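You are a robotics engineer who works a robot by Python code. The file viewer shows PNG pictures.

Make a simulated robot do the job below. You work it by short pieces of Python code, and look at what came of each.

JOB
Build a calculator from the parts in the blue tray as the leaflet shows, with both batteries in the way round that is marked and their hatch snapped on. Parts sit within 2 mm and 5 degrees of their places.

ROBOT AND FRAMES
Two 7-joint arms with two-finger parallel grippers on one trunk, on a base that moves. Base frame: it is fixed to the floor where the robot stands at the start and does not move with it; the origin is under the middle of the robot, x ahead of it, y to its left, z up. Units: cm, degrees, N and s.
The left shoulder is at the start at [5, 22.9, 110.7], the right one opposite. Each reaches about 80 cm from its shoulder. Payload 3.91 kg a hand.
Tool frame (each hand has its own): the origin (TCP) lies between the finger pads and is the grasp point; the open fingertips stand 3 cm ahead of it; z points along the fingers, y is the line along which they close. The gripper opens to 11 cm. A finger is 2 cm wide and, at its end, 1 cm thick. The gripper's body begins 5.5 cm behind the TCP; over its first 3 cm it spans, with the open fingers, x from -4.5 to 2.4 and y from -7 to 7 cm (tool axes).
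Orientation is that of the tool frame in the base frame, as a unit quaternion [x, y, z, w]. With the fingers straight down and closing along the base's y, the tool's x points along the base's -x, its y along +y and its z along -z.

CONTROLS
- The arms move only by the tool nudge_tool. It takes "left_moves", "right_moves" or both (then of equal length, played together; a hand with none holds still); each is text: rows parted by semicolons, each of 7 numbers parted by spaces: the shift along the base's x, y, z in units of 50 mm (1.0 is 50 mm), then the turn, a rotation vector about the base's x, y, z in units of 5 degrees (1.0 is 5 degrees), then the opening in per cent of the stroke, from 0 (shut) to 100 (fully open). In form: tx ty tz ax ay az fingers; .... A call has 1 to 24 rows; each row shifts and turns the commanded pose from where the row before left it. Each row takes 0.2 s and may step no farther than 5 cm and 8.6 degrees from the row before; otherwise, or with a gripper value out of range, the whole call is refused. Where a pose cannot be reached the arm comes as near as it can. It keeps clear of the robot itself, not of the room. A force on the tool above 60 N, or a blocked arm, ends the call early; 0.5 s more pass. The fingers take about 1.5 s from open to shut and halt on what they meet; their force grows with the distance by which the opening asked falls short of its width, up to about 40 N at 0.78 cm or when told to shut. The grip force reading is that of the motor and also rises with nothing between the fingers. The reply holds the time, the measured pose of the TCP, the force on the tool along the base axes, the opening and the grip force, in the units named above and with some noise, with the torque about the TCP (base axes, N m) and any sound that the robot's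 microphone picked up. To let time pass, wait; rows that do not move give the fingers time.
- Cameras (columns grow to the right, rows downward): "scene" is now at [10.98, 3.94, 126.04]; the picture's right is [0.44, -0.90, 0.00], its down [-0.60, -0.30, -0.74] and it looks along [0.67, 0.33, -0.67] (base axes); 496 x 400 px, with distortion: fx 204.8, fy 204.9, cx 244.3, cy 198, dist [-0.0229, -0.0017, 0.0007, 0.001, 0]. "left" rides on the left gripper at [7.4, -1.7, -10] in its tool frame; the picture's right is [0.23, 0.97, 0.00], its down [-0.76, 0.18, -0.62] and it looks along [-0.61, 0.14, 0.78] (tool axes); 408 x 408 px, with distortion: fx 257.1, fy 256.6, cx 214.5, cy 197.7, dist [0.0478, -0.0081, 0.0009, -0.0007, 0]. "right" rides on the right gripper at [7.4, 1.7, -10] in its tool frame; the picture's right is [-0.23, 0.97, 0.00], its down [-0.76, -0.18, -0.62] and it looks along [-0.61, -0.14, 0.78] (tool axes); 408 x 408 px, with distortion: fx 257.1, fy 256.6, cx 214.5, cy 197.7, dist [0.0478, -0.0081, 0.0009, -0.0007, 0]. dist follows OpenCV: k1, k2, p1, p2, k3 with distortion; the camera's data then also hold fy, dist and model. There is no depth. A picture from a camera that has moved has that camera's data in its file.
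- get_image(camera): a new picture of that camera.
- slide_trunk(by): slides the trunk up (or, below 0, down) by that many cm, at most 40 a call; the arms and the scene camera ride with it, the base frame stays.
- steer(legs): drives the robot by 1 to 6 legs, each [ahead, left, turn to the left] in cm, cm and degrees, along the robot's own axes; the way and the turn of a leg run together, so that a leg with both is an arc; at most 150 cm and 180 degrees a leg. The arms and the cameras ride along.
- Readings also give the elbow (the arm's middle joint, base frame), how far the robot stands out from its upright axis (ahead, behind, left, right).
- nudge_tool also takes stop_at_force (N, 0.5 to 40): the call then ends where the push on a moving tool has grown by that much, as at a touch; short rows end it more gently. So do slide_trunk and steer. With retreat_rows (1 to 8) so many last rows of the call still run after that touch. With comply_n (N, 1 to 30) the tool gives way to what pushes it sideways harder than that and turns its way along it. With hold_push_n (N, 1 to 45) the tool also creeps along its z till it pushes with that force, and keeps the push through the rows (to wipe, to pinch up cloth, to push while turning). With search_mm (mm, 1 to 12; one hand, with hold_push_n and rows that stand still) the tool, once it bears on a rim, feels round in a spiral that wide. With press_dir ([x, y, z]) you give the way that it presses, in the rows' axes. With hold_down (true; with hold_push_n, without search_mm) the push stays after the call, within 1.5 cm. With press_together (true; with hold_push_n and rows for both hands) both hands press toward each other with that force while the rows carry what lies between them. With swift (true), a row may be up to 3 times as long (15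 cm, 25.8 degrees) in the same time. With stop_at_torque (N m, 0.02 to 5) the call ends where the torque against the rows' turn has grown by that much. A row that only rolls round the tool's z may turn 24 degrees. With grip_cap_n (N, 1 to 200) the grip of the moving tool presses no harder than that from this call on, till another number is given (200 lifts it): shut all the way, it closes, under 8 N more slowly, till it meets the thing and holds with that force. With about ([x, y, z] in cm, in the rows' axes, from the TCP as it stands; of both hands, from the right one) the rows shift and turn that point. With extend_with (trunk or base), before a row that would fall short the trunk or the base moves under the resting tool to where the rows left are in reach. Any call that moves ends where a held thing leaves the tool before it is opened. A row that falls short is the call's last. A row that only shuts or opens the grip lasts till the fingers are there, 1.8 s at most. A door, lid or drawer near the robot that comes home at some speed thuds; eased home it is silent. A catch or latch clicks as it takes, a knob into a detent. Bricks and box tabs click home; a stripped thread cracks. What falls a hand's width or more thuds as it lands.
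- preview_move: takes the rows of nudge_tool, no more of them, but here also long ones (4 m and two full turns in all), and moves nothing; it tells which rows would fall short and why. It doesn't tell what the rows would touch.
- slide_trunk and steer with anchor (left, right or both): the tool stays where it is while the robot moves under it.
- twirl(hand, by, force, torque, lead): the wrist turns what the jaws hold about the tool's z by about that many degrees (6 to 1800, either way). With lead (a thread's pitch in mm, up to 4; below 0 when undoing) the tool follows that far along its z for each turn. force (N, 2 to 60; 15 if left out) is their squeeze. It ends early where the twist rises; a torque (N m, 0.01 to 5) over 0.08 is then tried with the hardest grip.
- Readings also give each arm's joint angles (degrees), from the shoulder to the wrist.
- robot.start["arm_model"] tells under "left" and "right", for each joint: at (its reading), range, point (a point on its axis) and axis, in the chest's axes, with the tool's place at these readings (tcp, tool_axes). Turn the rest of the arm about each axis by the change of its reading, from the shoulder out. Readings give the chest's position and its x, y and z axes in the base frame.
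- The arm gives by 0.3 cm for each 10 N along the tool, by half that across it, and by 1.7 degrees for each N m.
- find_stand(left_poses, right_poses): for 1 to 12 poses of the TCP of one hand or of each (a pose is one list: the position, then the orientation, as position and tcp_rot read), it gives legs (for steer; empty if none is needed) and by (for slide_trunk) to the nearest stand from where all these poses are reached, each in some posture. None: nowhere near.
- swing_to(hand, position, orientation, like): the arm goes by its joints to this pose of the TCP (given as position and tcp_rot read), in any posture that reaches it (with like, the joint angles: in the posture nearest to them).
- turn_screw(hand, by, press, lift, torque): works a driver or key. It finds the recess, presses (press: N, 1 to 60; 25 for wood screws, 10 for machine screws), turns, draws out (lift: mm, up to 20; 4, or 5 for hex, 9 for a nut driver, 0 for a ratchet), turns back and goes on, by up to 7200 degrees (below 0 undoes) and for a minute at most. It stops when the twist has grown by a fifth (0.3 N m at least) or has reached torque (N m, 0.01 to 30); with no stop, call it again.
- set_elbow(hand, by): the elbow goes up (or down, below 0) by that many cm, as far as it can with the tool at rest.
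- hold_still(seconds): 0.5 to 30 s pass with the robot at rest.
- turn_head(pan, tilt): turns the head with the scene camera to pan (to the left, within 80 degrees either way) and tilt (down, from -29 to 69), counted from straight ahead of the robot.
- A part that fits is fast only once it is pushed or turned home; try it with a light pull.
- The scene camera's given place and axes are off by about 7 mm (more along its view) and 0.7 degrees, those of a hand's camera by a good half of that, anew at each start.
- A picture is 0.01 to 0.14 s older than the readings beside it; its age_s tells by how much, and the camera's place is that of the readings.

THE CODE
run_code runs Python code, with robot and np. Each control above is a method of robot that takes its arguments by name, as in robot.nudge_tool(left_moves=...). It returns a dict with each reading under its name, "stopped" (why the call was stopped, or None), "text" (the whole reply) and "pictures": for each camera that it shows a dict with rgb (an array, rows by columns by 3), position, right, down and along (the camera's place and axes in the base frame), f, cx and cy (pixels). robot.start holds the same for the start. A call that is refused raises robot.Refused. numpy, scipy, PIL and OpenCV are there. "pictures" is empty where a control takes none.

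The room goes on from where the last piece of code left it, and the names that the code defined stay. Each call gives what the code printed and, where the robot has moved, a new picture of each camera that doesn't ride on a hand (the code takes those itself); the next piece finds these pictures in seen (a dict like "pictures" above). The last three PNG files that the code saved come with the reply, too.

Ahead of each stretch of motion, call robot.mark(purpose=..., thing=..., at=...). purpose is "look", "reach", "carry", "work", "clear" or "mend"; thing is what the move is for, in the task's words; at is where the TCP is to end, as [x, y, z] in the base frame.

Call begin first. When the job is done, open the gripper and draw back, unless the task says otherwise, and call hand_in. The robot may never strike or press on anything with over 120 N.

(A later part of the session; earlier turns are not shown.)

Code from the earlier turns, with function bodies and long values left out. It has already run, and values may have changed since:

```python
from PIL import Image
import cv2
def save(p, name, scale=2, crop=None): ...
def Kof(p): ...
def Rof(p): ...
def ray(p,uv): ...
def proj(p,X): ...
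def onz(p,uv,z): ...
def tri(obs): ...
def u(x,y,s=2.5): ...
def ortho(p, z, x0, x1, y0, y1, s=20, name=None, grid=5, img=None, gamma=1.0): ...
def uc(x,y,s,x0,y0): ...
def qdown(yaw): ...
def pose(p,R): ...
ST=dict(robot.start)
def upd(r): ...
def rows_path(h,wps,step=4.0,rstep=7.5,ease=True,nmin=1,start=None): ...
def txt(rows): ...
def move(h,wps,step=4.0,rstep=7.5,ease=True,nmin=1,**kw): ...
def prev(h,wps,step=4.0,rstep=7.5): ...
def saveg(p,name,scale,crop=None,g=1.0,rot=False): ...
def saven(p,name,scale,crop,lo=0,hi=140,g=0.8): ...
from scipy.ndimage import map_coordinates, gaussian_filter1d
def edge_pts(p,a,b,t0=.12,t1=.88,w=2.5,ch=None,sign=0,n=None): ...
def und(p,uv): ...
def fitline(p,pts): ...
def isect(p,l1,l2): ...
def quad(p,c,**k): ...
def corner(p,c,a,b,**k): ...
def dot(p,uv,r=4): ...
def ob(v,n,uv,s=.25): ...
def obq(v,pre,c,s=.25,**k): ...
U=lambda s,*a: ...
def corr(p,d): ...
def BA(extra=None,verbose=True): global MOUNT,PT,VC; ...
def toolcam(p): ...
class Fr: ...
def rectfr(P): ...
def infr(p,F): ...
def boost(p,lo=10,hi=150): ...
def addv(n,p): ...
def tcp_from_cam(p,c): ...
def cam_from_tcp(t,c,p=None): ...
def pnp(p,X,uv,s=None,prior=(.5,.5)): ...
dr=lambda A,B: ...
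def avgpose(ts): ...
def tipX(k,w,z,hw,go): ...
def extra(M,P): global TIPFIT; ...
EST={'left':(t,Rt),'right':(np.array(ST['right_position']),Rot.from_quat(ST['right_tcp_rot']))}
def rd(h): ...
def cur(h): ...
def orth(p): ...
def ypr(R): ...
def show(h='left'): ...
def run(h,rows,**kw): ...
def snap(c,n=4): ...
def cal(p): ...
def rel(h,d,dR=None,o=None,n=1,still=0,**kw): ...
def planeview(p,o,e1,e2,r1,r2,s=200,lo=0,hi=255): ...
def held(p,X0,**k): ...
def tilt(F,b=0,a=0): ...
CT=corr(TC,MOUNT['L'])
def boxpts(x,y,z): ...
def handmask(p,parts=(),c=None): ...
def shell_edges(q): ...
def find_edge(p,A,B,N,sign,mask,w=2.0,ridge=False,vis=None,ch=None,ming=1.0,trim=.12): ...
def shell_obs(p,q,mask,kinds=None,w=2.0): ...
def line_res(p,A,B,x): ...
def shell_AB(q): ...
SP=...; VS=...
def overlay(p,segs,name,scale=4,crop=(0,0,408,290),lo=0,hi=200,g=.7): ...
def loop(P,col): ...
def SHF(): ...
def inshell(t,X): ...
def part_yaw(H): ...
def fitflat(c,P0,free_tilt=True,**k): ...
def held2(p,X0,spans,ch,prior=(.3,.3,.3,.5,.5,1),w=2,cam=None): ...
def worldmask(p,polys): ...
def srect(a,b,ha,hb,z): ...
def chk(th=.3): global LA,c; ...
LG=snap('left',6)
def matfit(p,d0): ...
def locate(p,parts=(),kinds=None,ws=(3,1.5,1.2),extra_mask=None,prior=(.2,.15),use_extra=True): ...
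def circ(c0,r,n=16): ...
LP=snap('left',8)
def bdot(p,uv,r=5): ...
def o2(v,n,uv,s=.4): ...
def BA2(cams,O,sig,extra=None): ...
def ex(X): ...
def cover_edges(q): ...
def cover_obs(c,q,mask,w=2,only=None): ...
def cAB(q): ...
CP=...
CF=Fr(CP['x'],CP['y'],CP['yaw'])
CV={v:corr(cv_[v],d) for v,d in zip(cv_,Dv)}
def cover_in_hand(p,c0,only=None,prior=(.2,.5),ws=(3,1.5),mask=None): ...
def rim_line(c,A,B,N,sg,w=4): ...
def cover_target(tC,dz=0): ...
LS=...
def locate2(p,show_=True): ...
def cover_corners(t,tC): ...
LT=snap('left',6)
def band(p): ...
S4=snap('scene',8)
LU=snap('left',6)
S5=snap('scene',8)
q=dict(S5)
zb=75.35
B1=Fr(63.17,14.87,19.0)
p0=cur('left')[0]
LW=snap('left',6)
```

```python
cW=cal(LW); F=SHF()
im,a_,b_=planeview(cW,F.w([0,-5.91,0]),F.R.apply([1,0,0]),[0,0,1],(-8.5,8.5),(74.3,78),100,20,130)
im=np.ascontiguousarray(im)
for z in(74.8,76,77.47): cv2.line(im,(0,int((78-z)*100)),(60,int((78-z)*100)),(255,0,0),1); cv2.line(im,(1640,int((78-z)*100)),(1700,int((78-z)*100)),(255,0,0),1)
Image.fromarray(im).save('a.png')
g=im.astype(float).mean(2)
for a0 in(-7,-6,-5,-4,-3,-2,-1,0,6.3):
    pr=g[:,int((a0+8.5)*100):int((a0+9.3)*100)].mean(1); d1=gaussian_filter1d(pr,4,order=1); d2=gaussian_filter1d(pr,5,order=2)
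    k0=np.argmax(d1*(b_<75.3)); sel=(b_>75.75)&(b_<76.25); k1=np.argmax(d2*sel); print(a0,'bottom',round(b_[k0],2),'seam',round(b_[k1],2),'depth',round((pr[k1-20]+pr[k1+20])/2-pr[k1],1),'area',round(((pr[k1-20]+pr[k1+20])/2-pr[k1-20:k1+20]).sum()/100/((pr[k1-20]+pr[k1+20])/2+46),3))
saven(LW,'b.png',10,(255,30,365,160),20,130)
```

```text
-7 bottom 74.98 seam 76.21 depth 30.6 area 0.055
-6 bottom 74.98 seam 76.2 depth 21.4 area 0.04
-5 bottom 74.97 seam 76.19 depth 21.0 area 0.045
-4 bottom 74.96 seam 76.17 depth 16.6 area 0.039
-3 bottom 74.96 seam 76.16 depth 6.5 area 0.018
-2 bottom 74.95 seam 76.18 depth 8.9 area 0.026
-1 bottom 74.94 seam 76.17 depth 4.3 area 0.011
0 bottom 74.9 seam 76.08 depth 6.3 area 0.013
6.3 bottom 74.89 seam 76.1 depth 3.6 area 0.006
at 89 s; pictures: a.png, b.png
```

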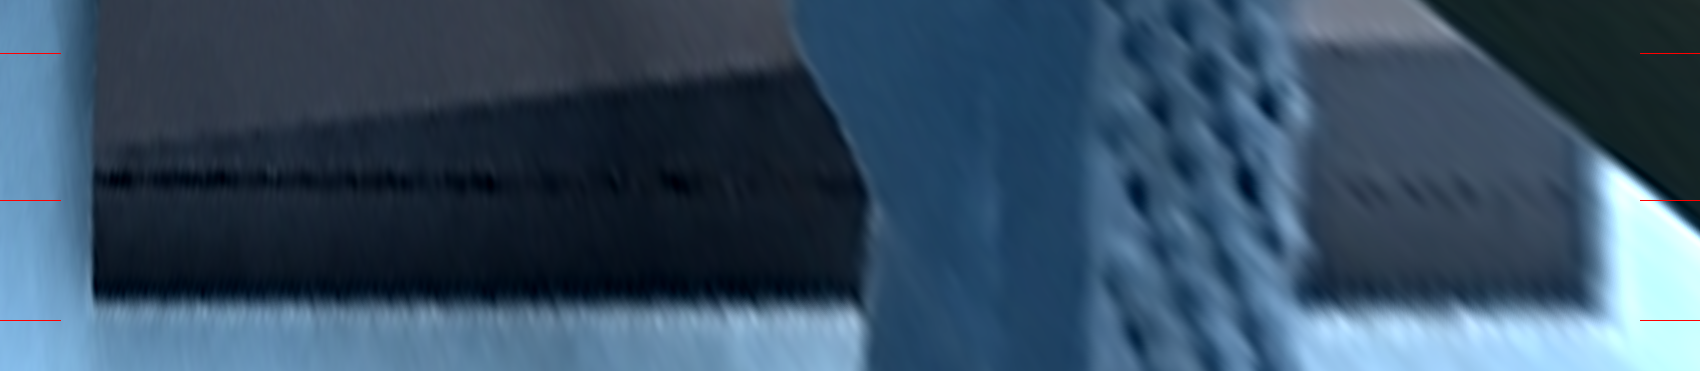

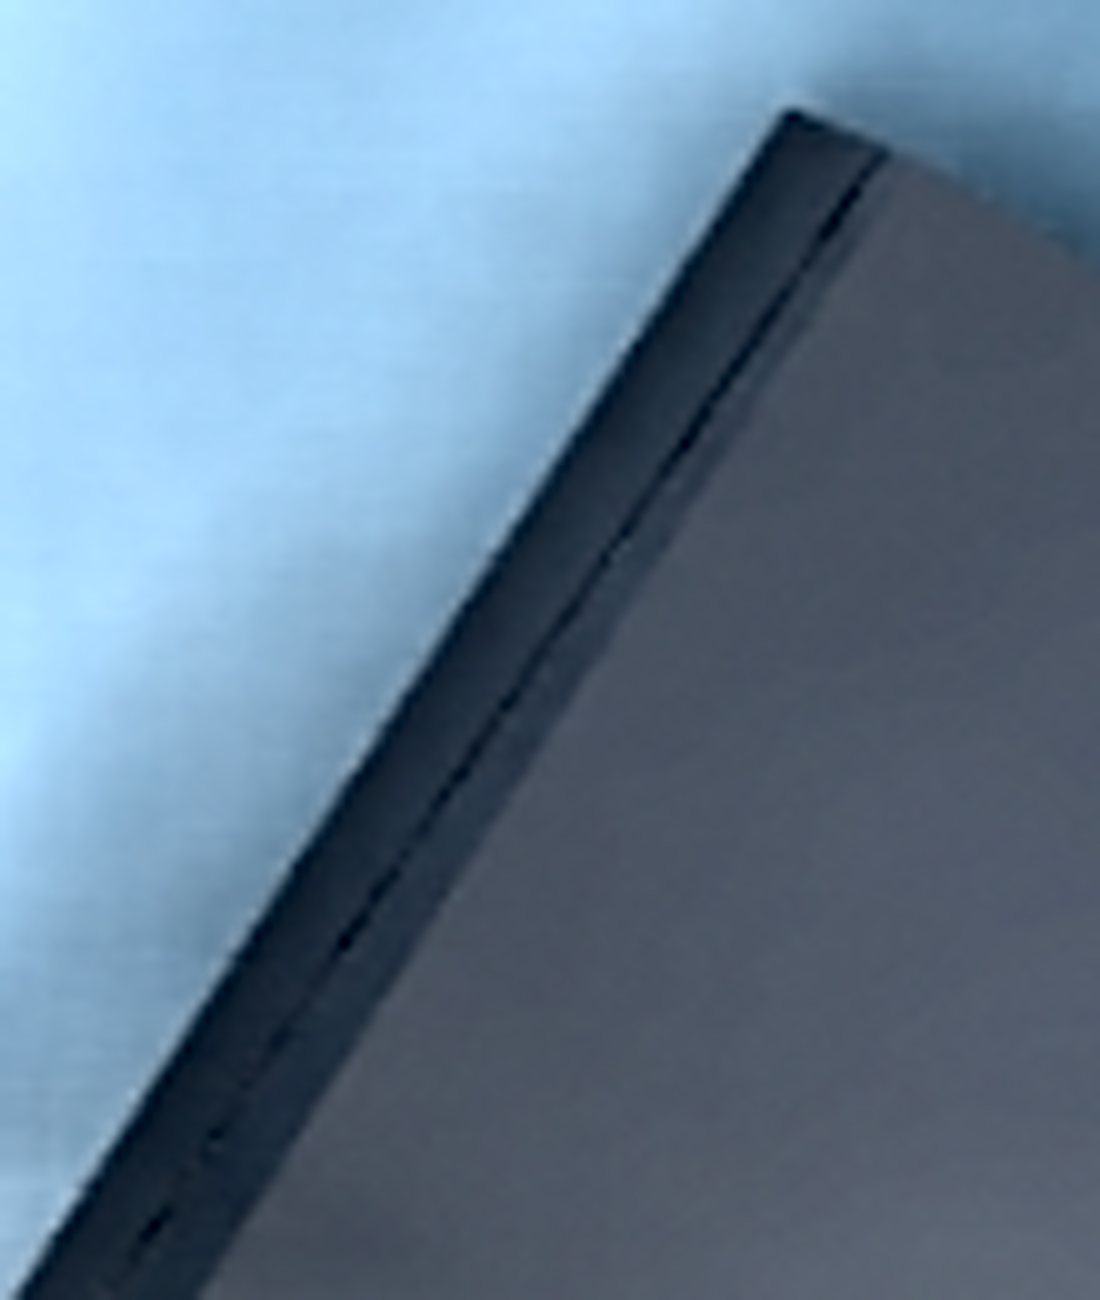

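```python
F=SHF(); p0=cur('left')[0]; pp=F.w([-5.3,-.5,79.35])
robot.mark(purpose='work',thing='back cover',at=list(pp))
move('left',[(p0+[-.8,1.6,.9],None,10),(pp+[.5,-1,1.2],None,3),(pp+[0,0,.5],None,3)],step=2.2)
rel('left',[0,0,-1.9],n=11,stop_at_force=25)
LX=snap('left',6); saveg(LX,'a.png',4,(0,0,408,290),.7)
```

```text
t 90.4 left est [57.08 22.93 79.83] [19.09 -0.12 -0.03] read [57.09, 22.85, 79.79] F [-0.7, 0.8, -0.3] Fm None T [-0.02, -0.01, 0.0] w 0.24 gf 0.0 stopped None
  | left joints allow a turn about the tool's z of: [270.0, -100.0]
t 93.0 left est [57.09 22.93 79.39] [19.13 -0.35 -0.5 ] read [57.06, 22.97, 79.39] F [0.0, 0.9, 3.4] Fm None T [-0.02, -0.06, -0.04] w 0.25 gf 0.1 stopped stopped in row 10 (left hand): the force on the tool changed by as much as was asked; the commanded pose now lies on the row's line, as far along as the tool got
  | left joints allow a turn about the tool's z of: [270.0, -100.0]
  | stopped in row 10 (left hand): the force on the tool changed by as much as was asked; the commanded pose now lies on the row's line, as far along as the tool got
at 93 s; pictures: scene, a.png
```

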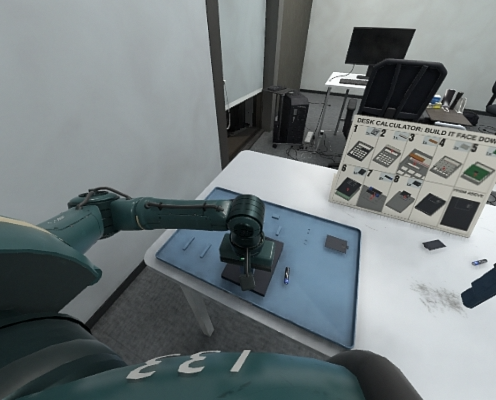

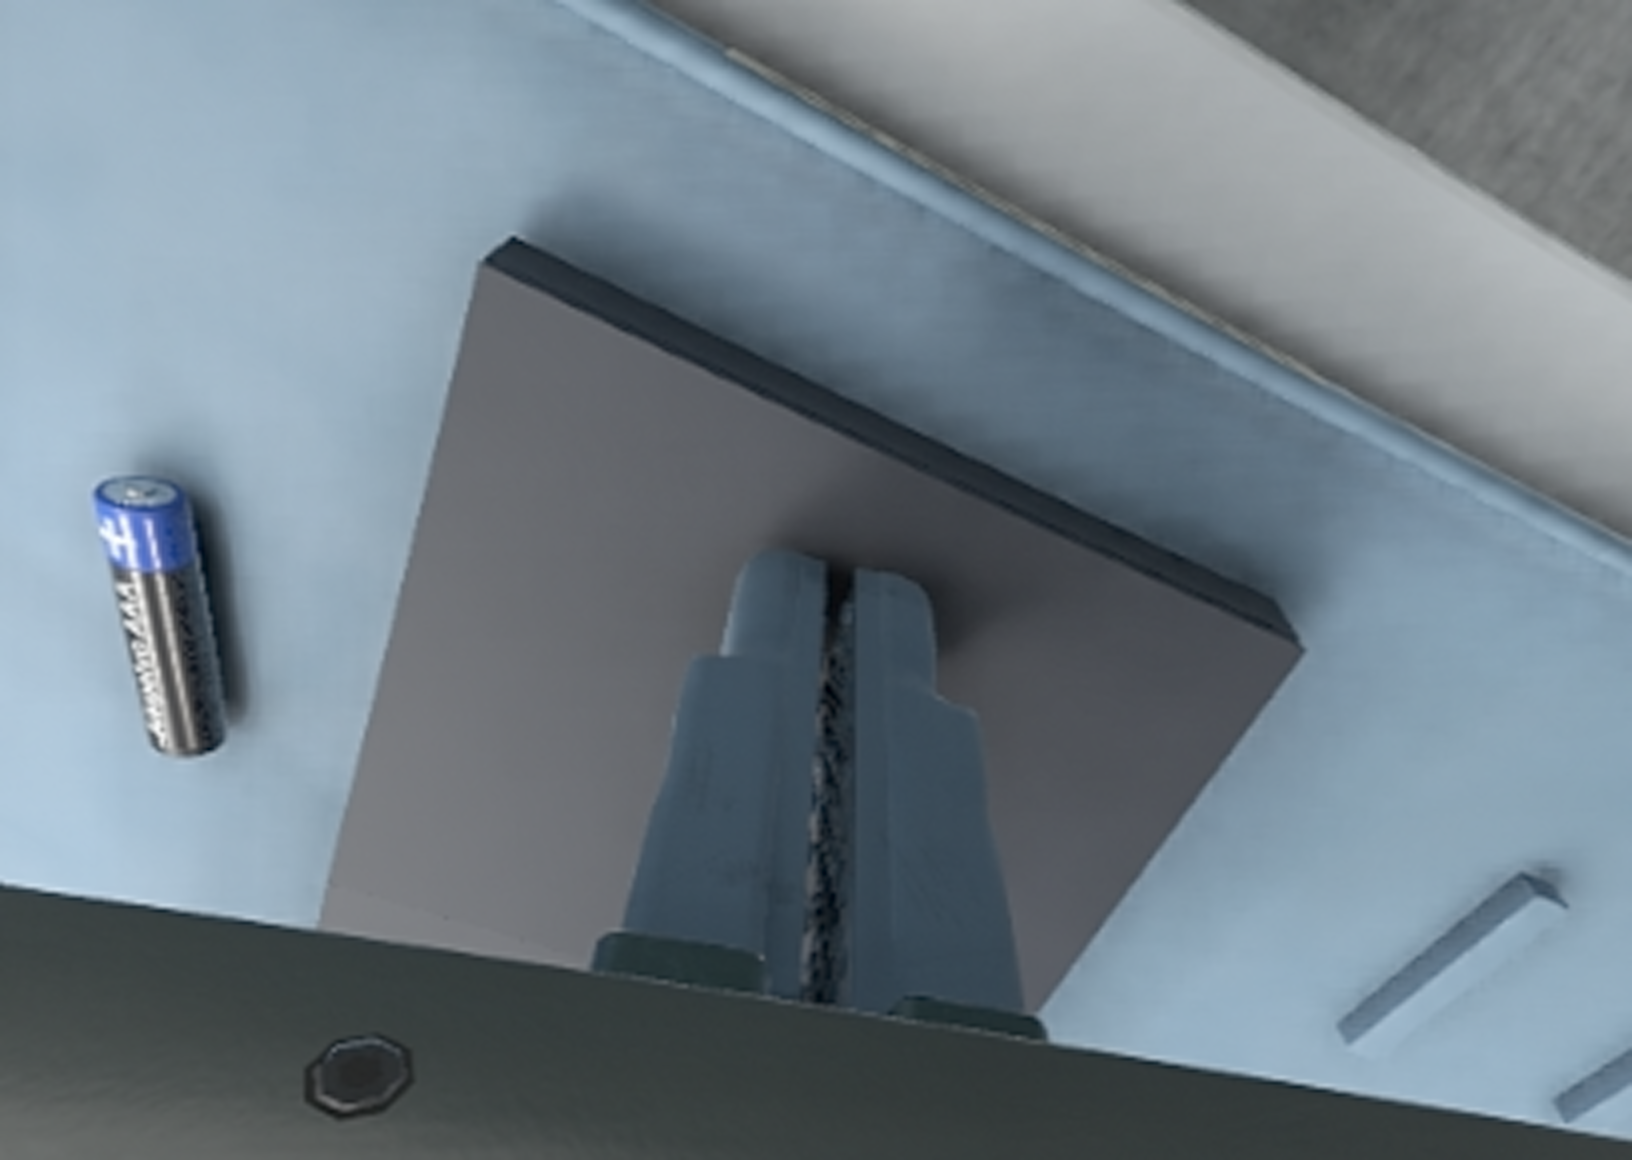

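```python
def batt_axis(p,c,z,l0,l1,r0,r1):
    """silhouette lines -> axis points on the plane z"""
    eL=edge_pts(p,l0,l1,0,1,2,[0,.5,.5]); eR=edge_pts(p,r0,r1,0,1,2,[0,.5,.5]); A=onz(c,eL,z); B=onz(c,eR,z)
    def ln(P):
        l=cv2.fitLine(P[:,:2].astype(np.float32)*20,cv2.DIST_HUBER,.3,.001,.001).ravel(); return l[2:]/20,l[:2]*np.sign(l[:2]@(P[-1]-P[0])[:2])
    (a,da),(b,db)=ln(A),ln(B); d=(da+db)/np.linalg.norm(da+db); n=np.array([-d[1],d[0]]); return (a+b)/2,d,abs((a-b)@n)
m_,d_,w_=batt_axis(LW,cW,75.35,*U(4,(808,520),(771,690),(876,535),(831,700)))
face=onz(cW,u(860,446,4),75.35); endm=onz(cW,u(797,718,4),75.35+.5)
s0=(face[:2]-m_)@d_; s1=(endm[:2]-m_)@d_; ctr=m_+d_*((s0-.1+s1)/2); yaw=np.degrees(np.arctan2(d_[1],d_[0])); print(ctr,yaw,w_,s1-s0)
B1=Fr(ctr[0],ctr[1],yaw); p0=cur('left')[0]
assert np.linalg.norm(ctr-[63.17,14.87])<.4 and abs(yaw-19)<3
robot.mark(purpose='reach',thing='battery',at=list(B1.w([0,0,77.83])))
rows=rows_path('left',[(p0+[0,0,1.0],None,None),(B1.w([-.8,1.2,80.8]),qdown(yaw),19),(B1.w([0,0,79.8]),None,19),(B1.w([0,0,78.6]),None,19)],step=1.8)
rows+=[[0,0,-.5/5,0,0,0,18],[0,0,-.28/5,0,0,0,16],[0]*6+[16]]
run('left',rows)
LY=snap('left',6); saveg(LY,'a.png',4,(0,0,408,290),.7)
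```

```text
[63.26571972 14.90415322] 18.684098817498086 0.9956595895878334 4.30368981288963
t 95.5 left est [63.27 14.92 77.73] [18.7   0.15  0.15] read [63.35, 14.95, 77.6] F [0.4, 0.5, -0.2] Fm None T [0.03, 0.03, -0.01] w 1.89 gf 0.0 stopped None
  | left joints allow a turn about the tool's z of: [260.0, -100.0]
at 96 s; pictures: scene, a.png
```

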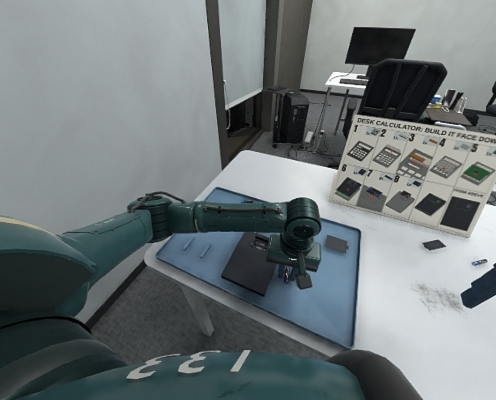

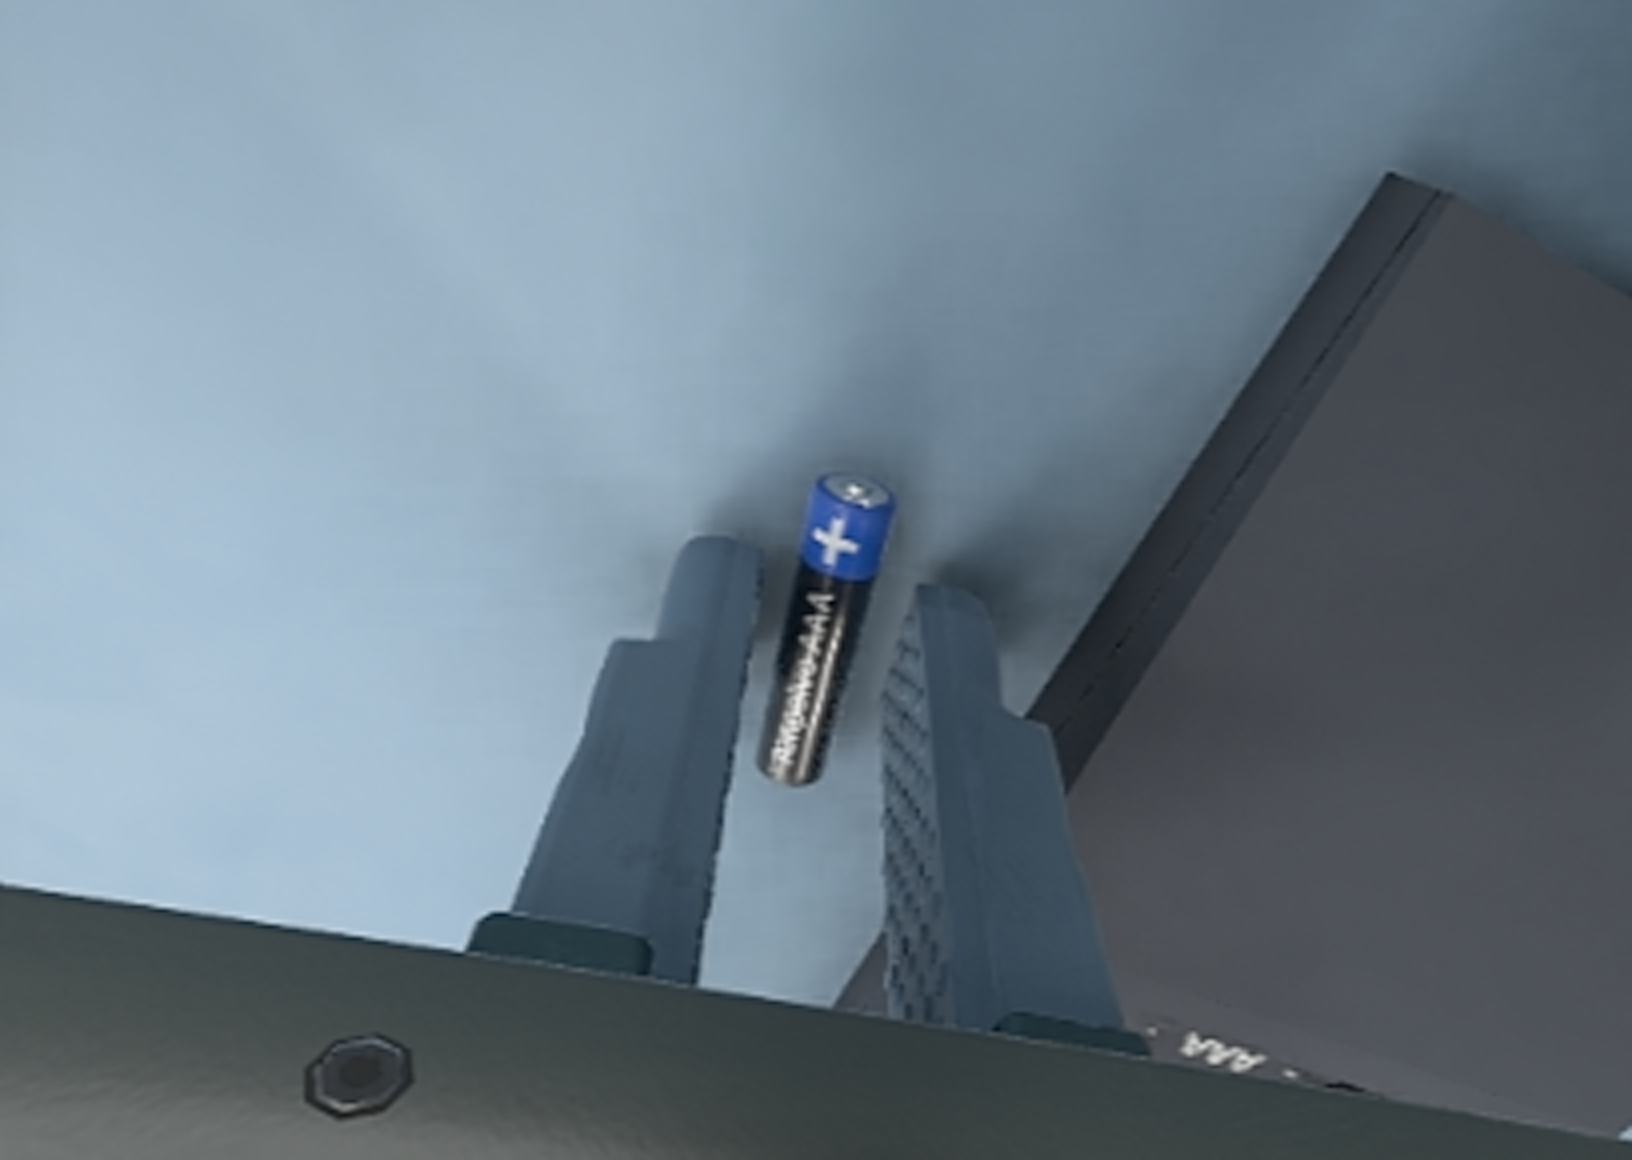

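```python
run('left',[[0]*7]*2,grip_cap_n=12)
LZ=snap('left',6); zc=cur('left')[0][2]-75.35
CF2=Fr(*SHF().w([-.08,0,0])[:2],SP['yaw']); DZ=76.03-CP['zb']
aN,aF=4.775-.725,4.775+.725
tg=CF2.w([aN,-.05,77.55+2.66]); Rp=qdown(CF2.yaw+90.3); p0=cur('left')[0]
robot.mark(purpose='carry',thing='battery',at=list(tg))
if .8<ST['left_grip_width']<1.15:
    move('left',[(p0+[0,0,2.5],None,None),(p0+[.3,1,4.2],qdown(27),None),(tg+[0,-.8,1.9],Rp,None),(tg+[0,0,1.0],None,None)],step=2.0,rstep=8.3)
M1=snap('left',8); saveg(M1,'a.png',4,(0,0,408,290),.7); saveg(LZ,'b.png',12,(170,105,250,210),.7)
```

```text
t 96.9 left est [63.28 14.93 77.67] [18.71  0.23  0.24] read [63.35, 14.96, 77.59] F [-1.4, 0.7, -0.5] Fm [0.21, 0.24, 0.1] T [-0.03, -0.01, 0.01] w 0.97 gf 19.4 stopped None
  | left joints allow a turn about the tool's z of: [260.0, -100.0]
t 100.0 left est [66.17 24.62 81.2 ] [97.99  0.05 -0.01] read [66.08, 24.68, 81.18] F [-0.3, 1.2, -0.5] Fm None T [0.02, 0.0, 0.0] w 0.97 gf 19.5 stopped None
  | left joints allow a turn about the tool's z of: [330.0, -30.0]
at 100 s; pictures: scene, a.png, b.png
```

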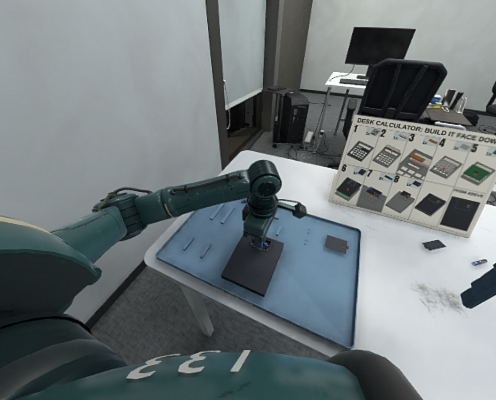

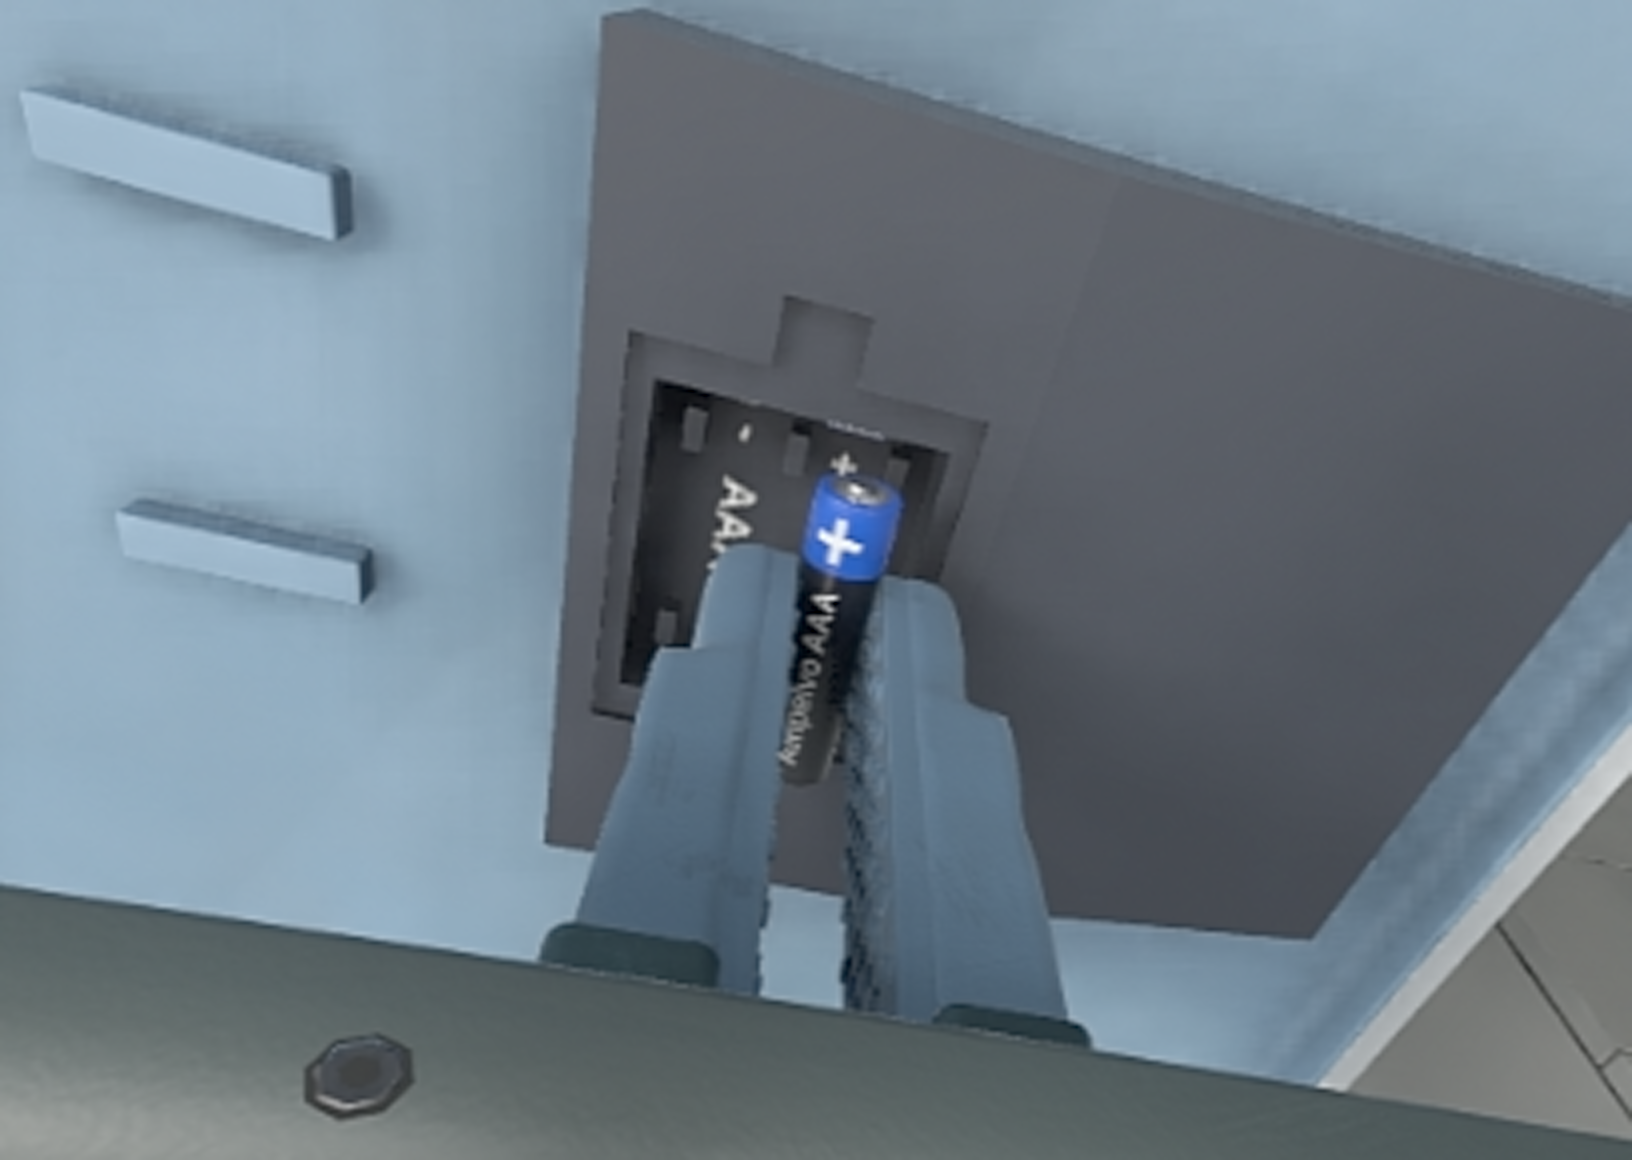

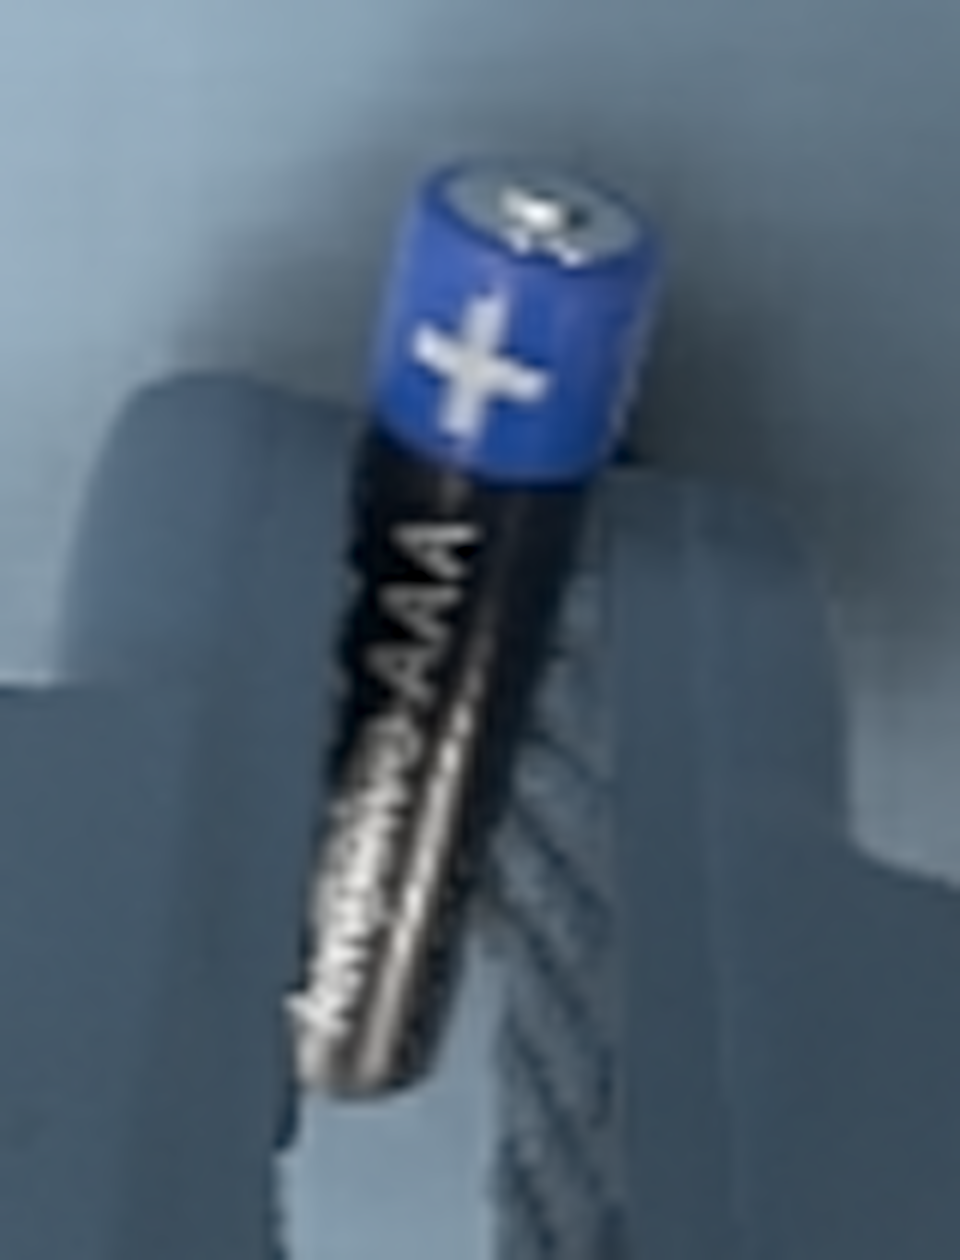

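```python
ONLY=[0,2,3,4,6,10,11,12]
def in_cover(p,parts=(),only=None):
    c0=infr(cal(p),CF2); c0['position']=c0['position']-[0,0,DZ]
    t,c=cover_in_hand(p,c0,only or ONLY,prior=(.2,.15),ws=(4,2,1.5),mask=handmask(p,parts)); return t,c
def to_world(t): return CF2.w(t[0]+[0,0,DZ]),CF2.R*t[1]
for z in(2.32,2.42):
    f_=onz(CT,uc(542,215,12,170,105),z); e_=onz(CT,uc(365,1104,12,170,105),z-.5); print(z,np.round(f_,3),np.round(e_,3),f_[0]-e_[0])
zc=2.36; f_=onz(CT,uc(542,215,12,170,105),zc); e_=onz(CT,uc(365,1104,12,170,105),zc-.5)
BT=np.array([[f_[0]+.11,0,zc],[e_[0]-.01,0,zc]]); print(BT)
BP=[boxpts((-2.4,2.4),(-.6,.6),(1.8,2.9))]
t,c=in_cover(M1,BP); print(np.round(t[0]+t[1].apply(BT),3))
print('ribs',np.round(onz(c,U(4,(694,429),(796,454)),75.6),2),'plate',np.round(onz(c,U(4,(829,424),(885,438)),76.1),2), np.round(CF.l(onz(CV['P'],U(4,(835,147),(942,178),(1049,208)),75.6)),2),np.round(CF.l(onz(CV['P'],U(4,(985,129),(1050,147),(799,461),(853,475)),76.1)),2))
```

```text
2.32 [2.121 0.005 2.32 ] [-2.195  0.156  1.82 ] 4.316228265876165
2.42 [2.081 0.014 2.42 ] [-2.273  0.167  1.92 ] 4.354704469578214
[[ 2.21501647  0.          2.36      ]
 [-2.23660228  0.          2.36      ]]
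TCP in cover [ 3.957 -0.038 80.15 ] [90.55  0.05 -0.07] n 28 rms 0.1
[[ 3.981 -2.255 77.792]
 [ 3.938  2.197 77.788]]
ribs [[ 6.22 -1.59 75.6 ]
 [ 4.77 -1.6  75.6 ]] plate [[ 4.44 -2.28 76.1 ]
 [ 3.66 -2.29 76.1 ]] [[ 6.21 -1.62 75.6 ]
 [ 4.78 -1.61 75.6 ]
 [ 3.31 -1.6  75.6 ]] [[ 4.46 -2.27 76.1 ]
 [ 3.62 -2.28 76.1 ]
 [ 5.89  2.26 76.1 ]
 [ 5.07  2.29 76.1 ]]
at 100 s; pictures: none, as the robot has not moved
```

```python
EST['left']=to_world(t)
tg,Rp=to_world((np.array([4.045,-.02,79.19]),qdown(90.1)))
run('left',rows_path('left',[(tg,Rp,None)],step=.3)+[[0]*7]*2,stop_at_force=3)
M2=snap('left',6); t,c=in_cover(M2,BP); X=t[0]+t[1].apply(BT); print(np.round(X,3)); EST['left']=to_world(t)
if abs(X[:,0].mean()-4.045)<.1 and abs(X[:,1].mean())<.06:
    rel('left',[0,0,0],o=13.5)
    M2=snap('left',6); t,c=in_cover(M2,BP)
def battsegs(a,sgn,z=75.63):
    S_=[]
    for b in(-2.225*sgn,2.115*sgn):
        th=np.arange(20)*np.pi/10; S_+=loop(np.c_[a+.51*np.cos(th),np.full(20,b),z+.51*np.sin(th)],(255,255,0))
    return S_
overlay(c,battsegs(4.045,-1),'a.png',9,(130,80,290,220),hi=200)
```

```text
t 101.5 left est [66.18 24.67 80.25] [97.65  0.03 -0.02] read [66.24, 24.72, 80.3] F [-0.1, 0.7, 0.6] Fm [-0.07, 0.1, -0.56] T [0.01, 0.01, 0.01] w 0.97 gf 19.2 stopped None
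  | left joints allow a turn about the tool's z of: [330.0, -30.0]
TCP in cover [ 3.966  0.026 79.208] [90.03  0.06 -0.03] n 26 rms 0.07
[[ 3.968 -2.192 76.851]
 [ 3.966  2.26  76.846]]
t 102.1 left est [66.14 24.68 80.26] [97.61  0.06 -0.04] read [66.27, 24.69, 80.31] F [-0.7, 0.1, -0.8] Fm [0.21, 0.47, -0.01] T [0.0, -0.02, 0.0] w 1.45 gf 0.1 stopped None
  | left joints allow a turn about the tool's z of: [330.0, -30.0]
TCP in cover [ 3.995 -0.018 79.221] [90.01  0.07 -0.06] n 22 rms 0.06
at 102 s; pictures: scene, a.png
```

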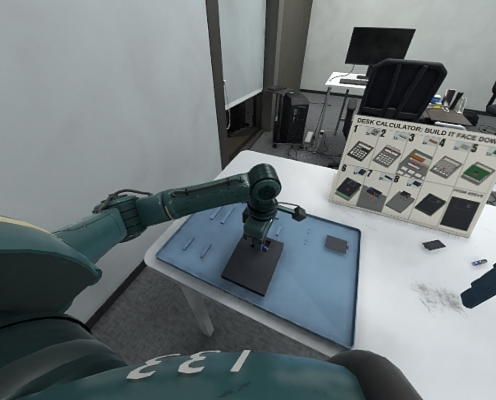

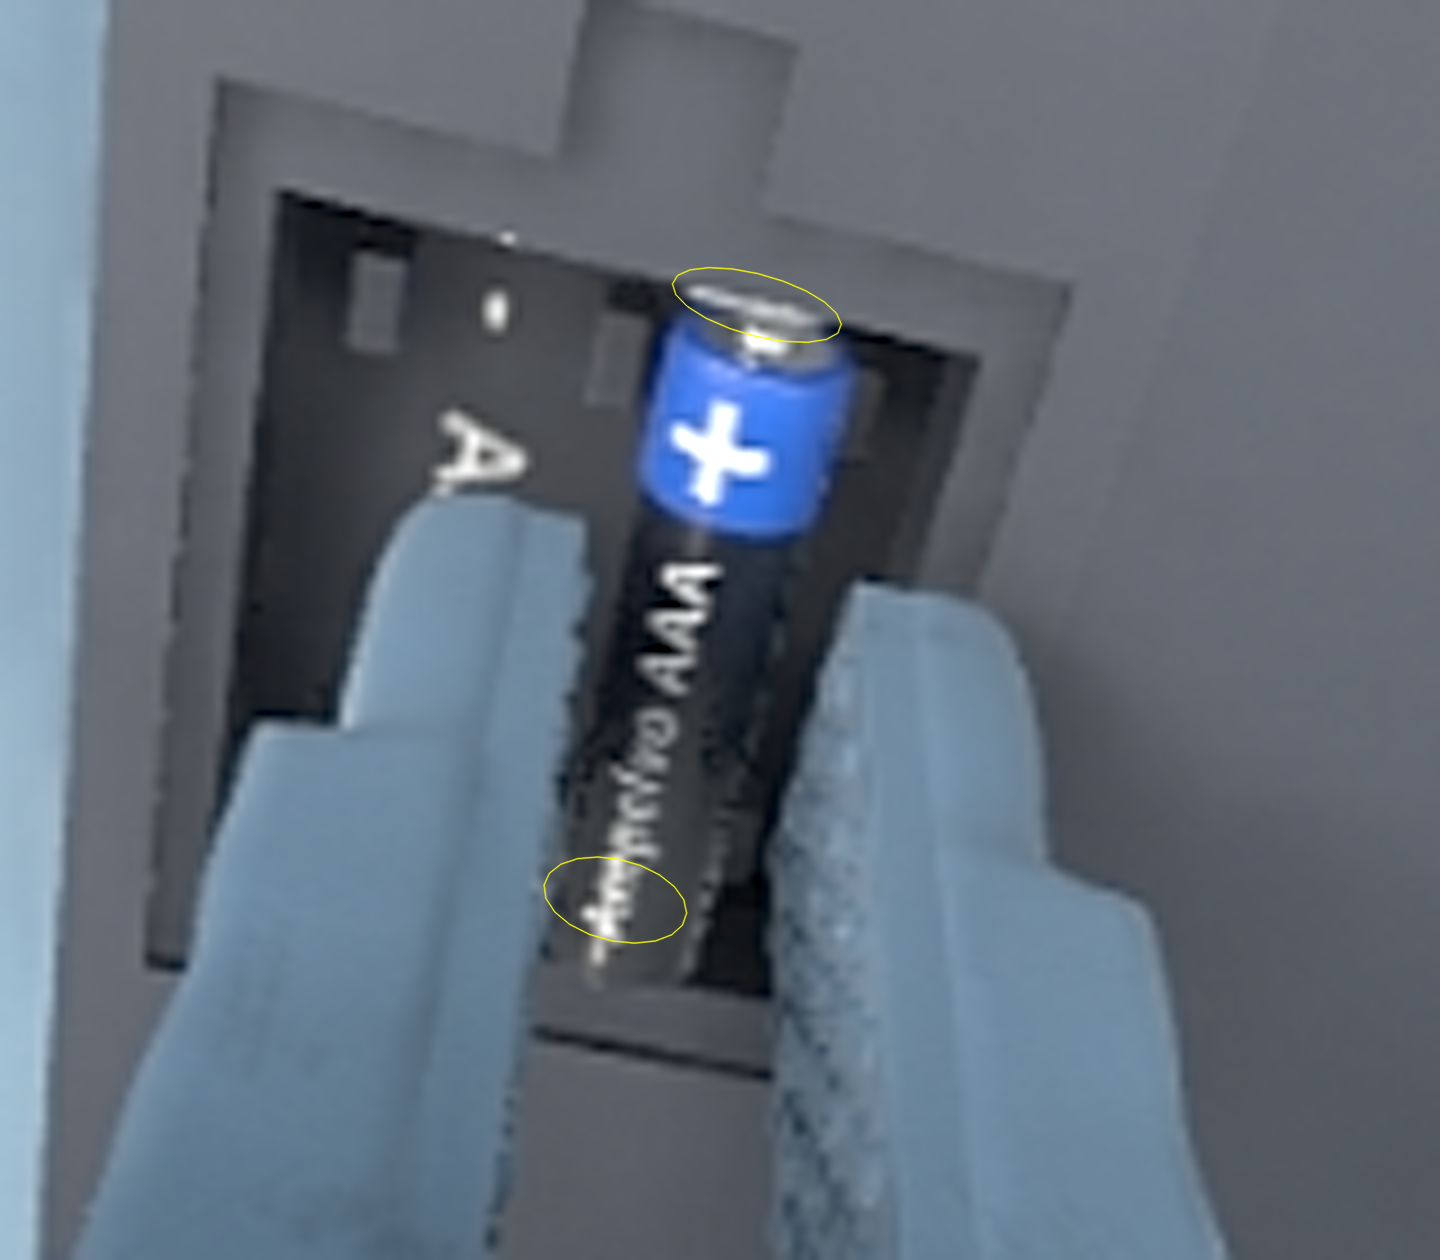

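```python
def onb(c,uv,b):
    d=ray(c,uv); return c['position']+d*(b-c['position'][1])/d[1]
for sh in(0,.05): print('plus face',np.round(onb(c,uc(762,338,9,130,80),-2.115+sh),2),'minus top',np.round(onb(c,uc(615,990,9,130,80),2.225+sh),2))
pm=bdot(LZ,uc(480,365,12,170,105),7); Pm=onz(CT,pm,zc-.51); print('plus mark on the battery',Pm, 'now',[np.round(onb(c,bdot(M2,uc(718,452,9,130,80),7),-(Pm[0]+.011)+sh),2) for sh in(0,.05)])
overlay(c,[],'a.png',16,(180,100,245,200),hi=170)
saven(LW,'b.png',20,(305,240,355,275),10,220)
print('spring',np.round(onb(dict(infr(cW,CF2),position=infr(cW,CF2)['position']-[0,0,DZ]),u(1297,1030,4),2.28),2))
```

```text
plus face [ 4.01 -2.12 76.15] minus top [ 3.99  2.22 76.7 ]
plus face [ 4.   -2.07 76.01] minus top [ 3.98  2.28 76.63]
plus mark on the battery [ 1.6488999  -0.17262198  1.85      ] now [array([ 4.16, -1.66, 76.76]), array([ 4.15, -1.61, 76.65])]
spring [ 3.97  2.28 75.82]
at 102 s; pictures: a.png, b.png
```

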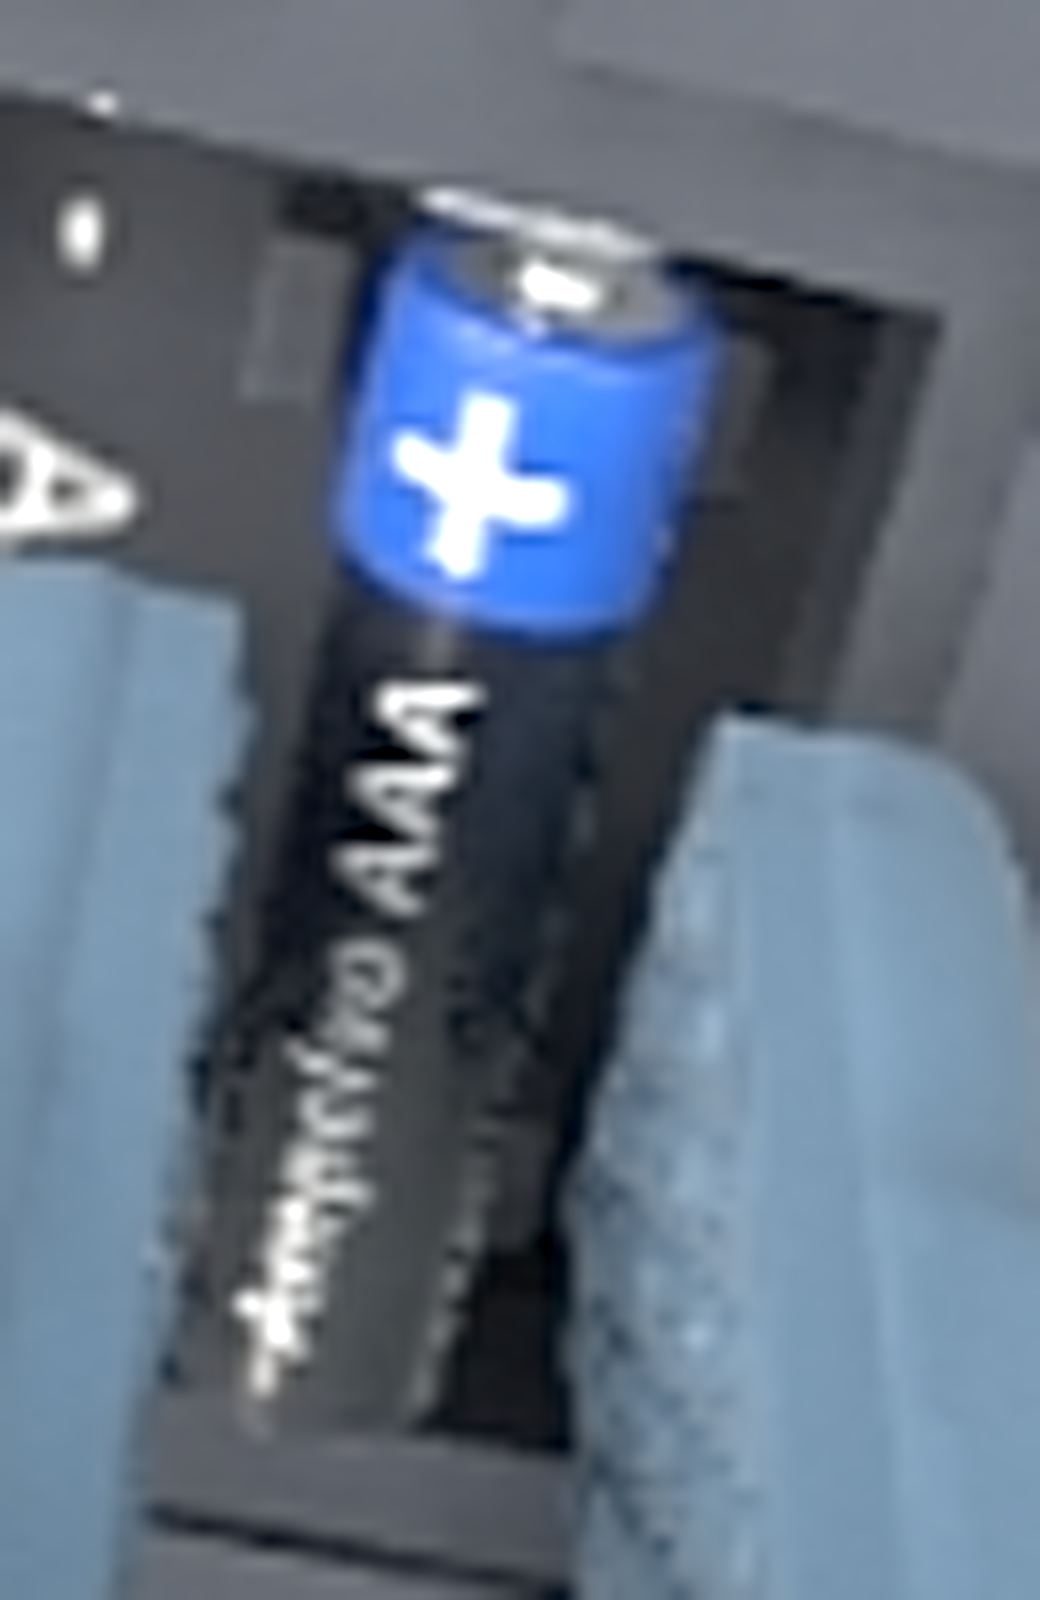

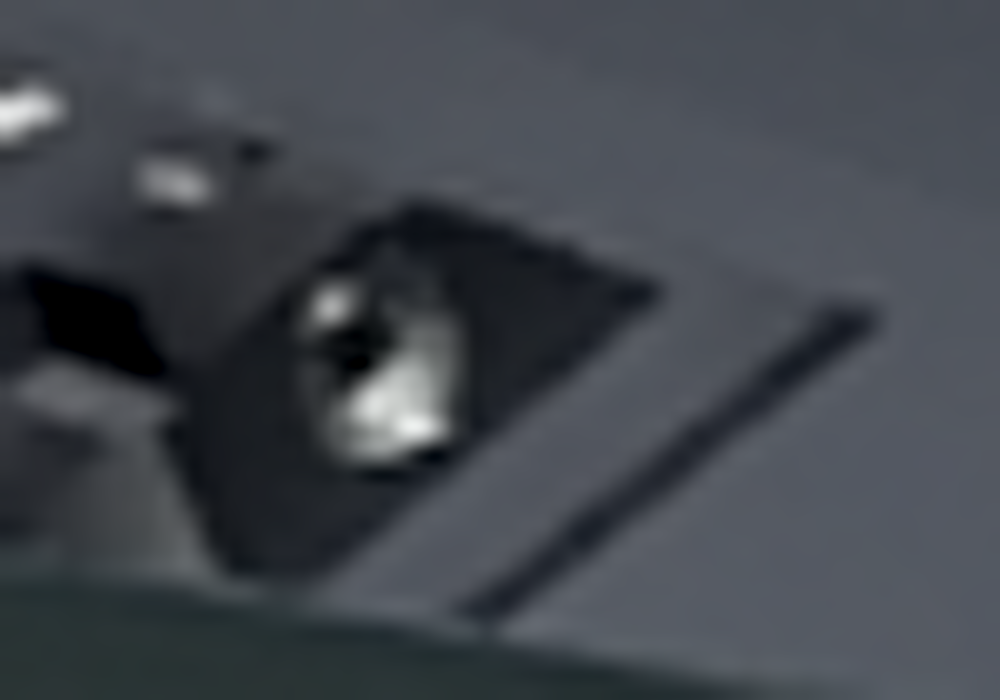

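```python
EST['left']=to_world(t)
robot.mark(purpose='work',thing='battery',at=list(to_world((np.array([4.15,0,78.86]),qdown(90)))[0]))
d=CF2.R.apply([4.15-t[0][0],-t[0][1],.4])
run('left',[list(d/5)+[0,0,0,13.5],[0]*6+[13.5],[0]*7])
rel('left',[0,0,-1.7],n=14,stop_at_force=16)
M3=snap('left',6); t,c=in_cover(M3,BP); EST['left']=to_world(t)
overlay(c,battsegs(4.045,-1),'a.png',9,(130,80,290,220),hi=200)
```

```text
t 103.3 left est [66.3  24.72 80.68] [97.61  0.09 -0.07] read [66.33, 24.77, 80.69] F [0.0, 0.4, 0.2] Fm [0.14, -0.04, 0.31] T [-0.01, -0.01, -0.01] w 0.03 gf 0.3 stopped None
  | left joints allow a turn about the tool's z of: [330.0, -30.0]
t 106.8 left est [66.42 24.7  79.87] [97.53  0.07 -0.21] read [66.46, 24.71, 79.81] F [1.8, 0.6, 3.2] Fm None T [0.05, 0.01, -0.02] w 0.03 gf 0.4 stopped stopped in row 14 (left hand): the force on the tool changed by as much as was asked; the commanded pose now lies on the row's line, as far along as the tool got
  | left joints allow a turn about the tool's z of: [330.0, -30.0]
  | heard: snap
  | stopped in row 14 (left hand): the force on the tool changed by as much as was asked; the commanded pose now lies on the row's line, as far along as the tool got
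TCP in cover [ 4.257  0.037 78.808] [90.11  0.13 -0.21] n 28 rms 0.09
at 107 s; pictures: scene, a.png
```

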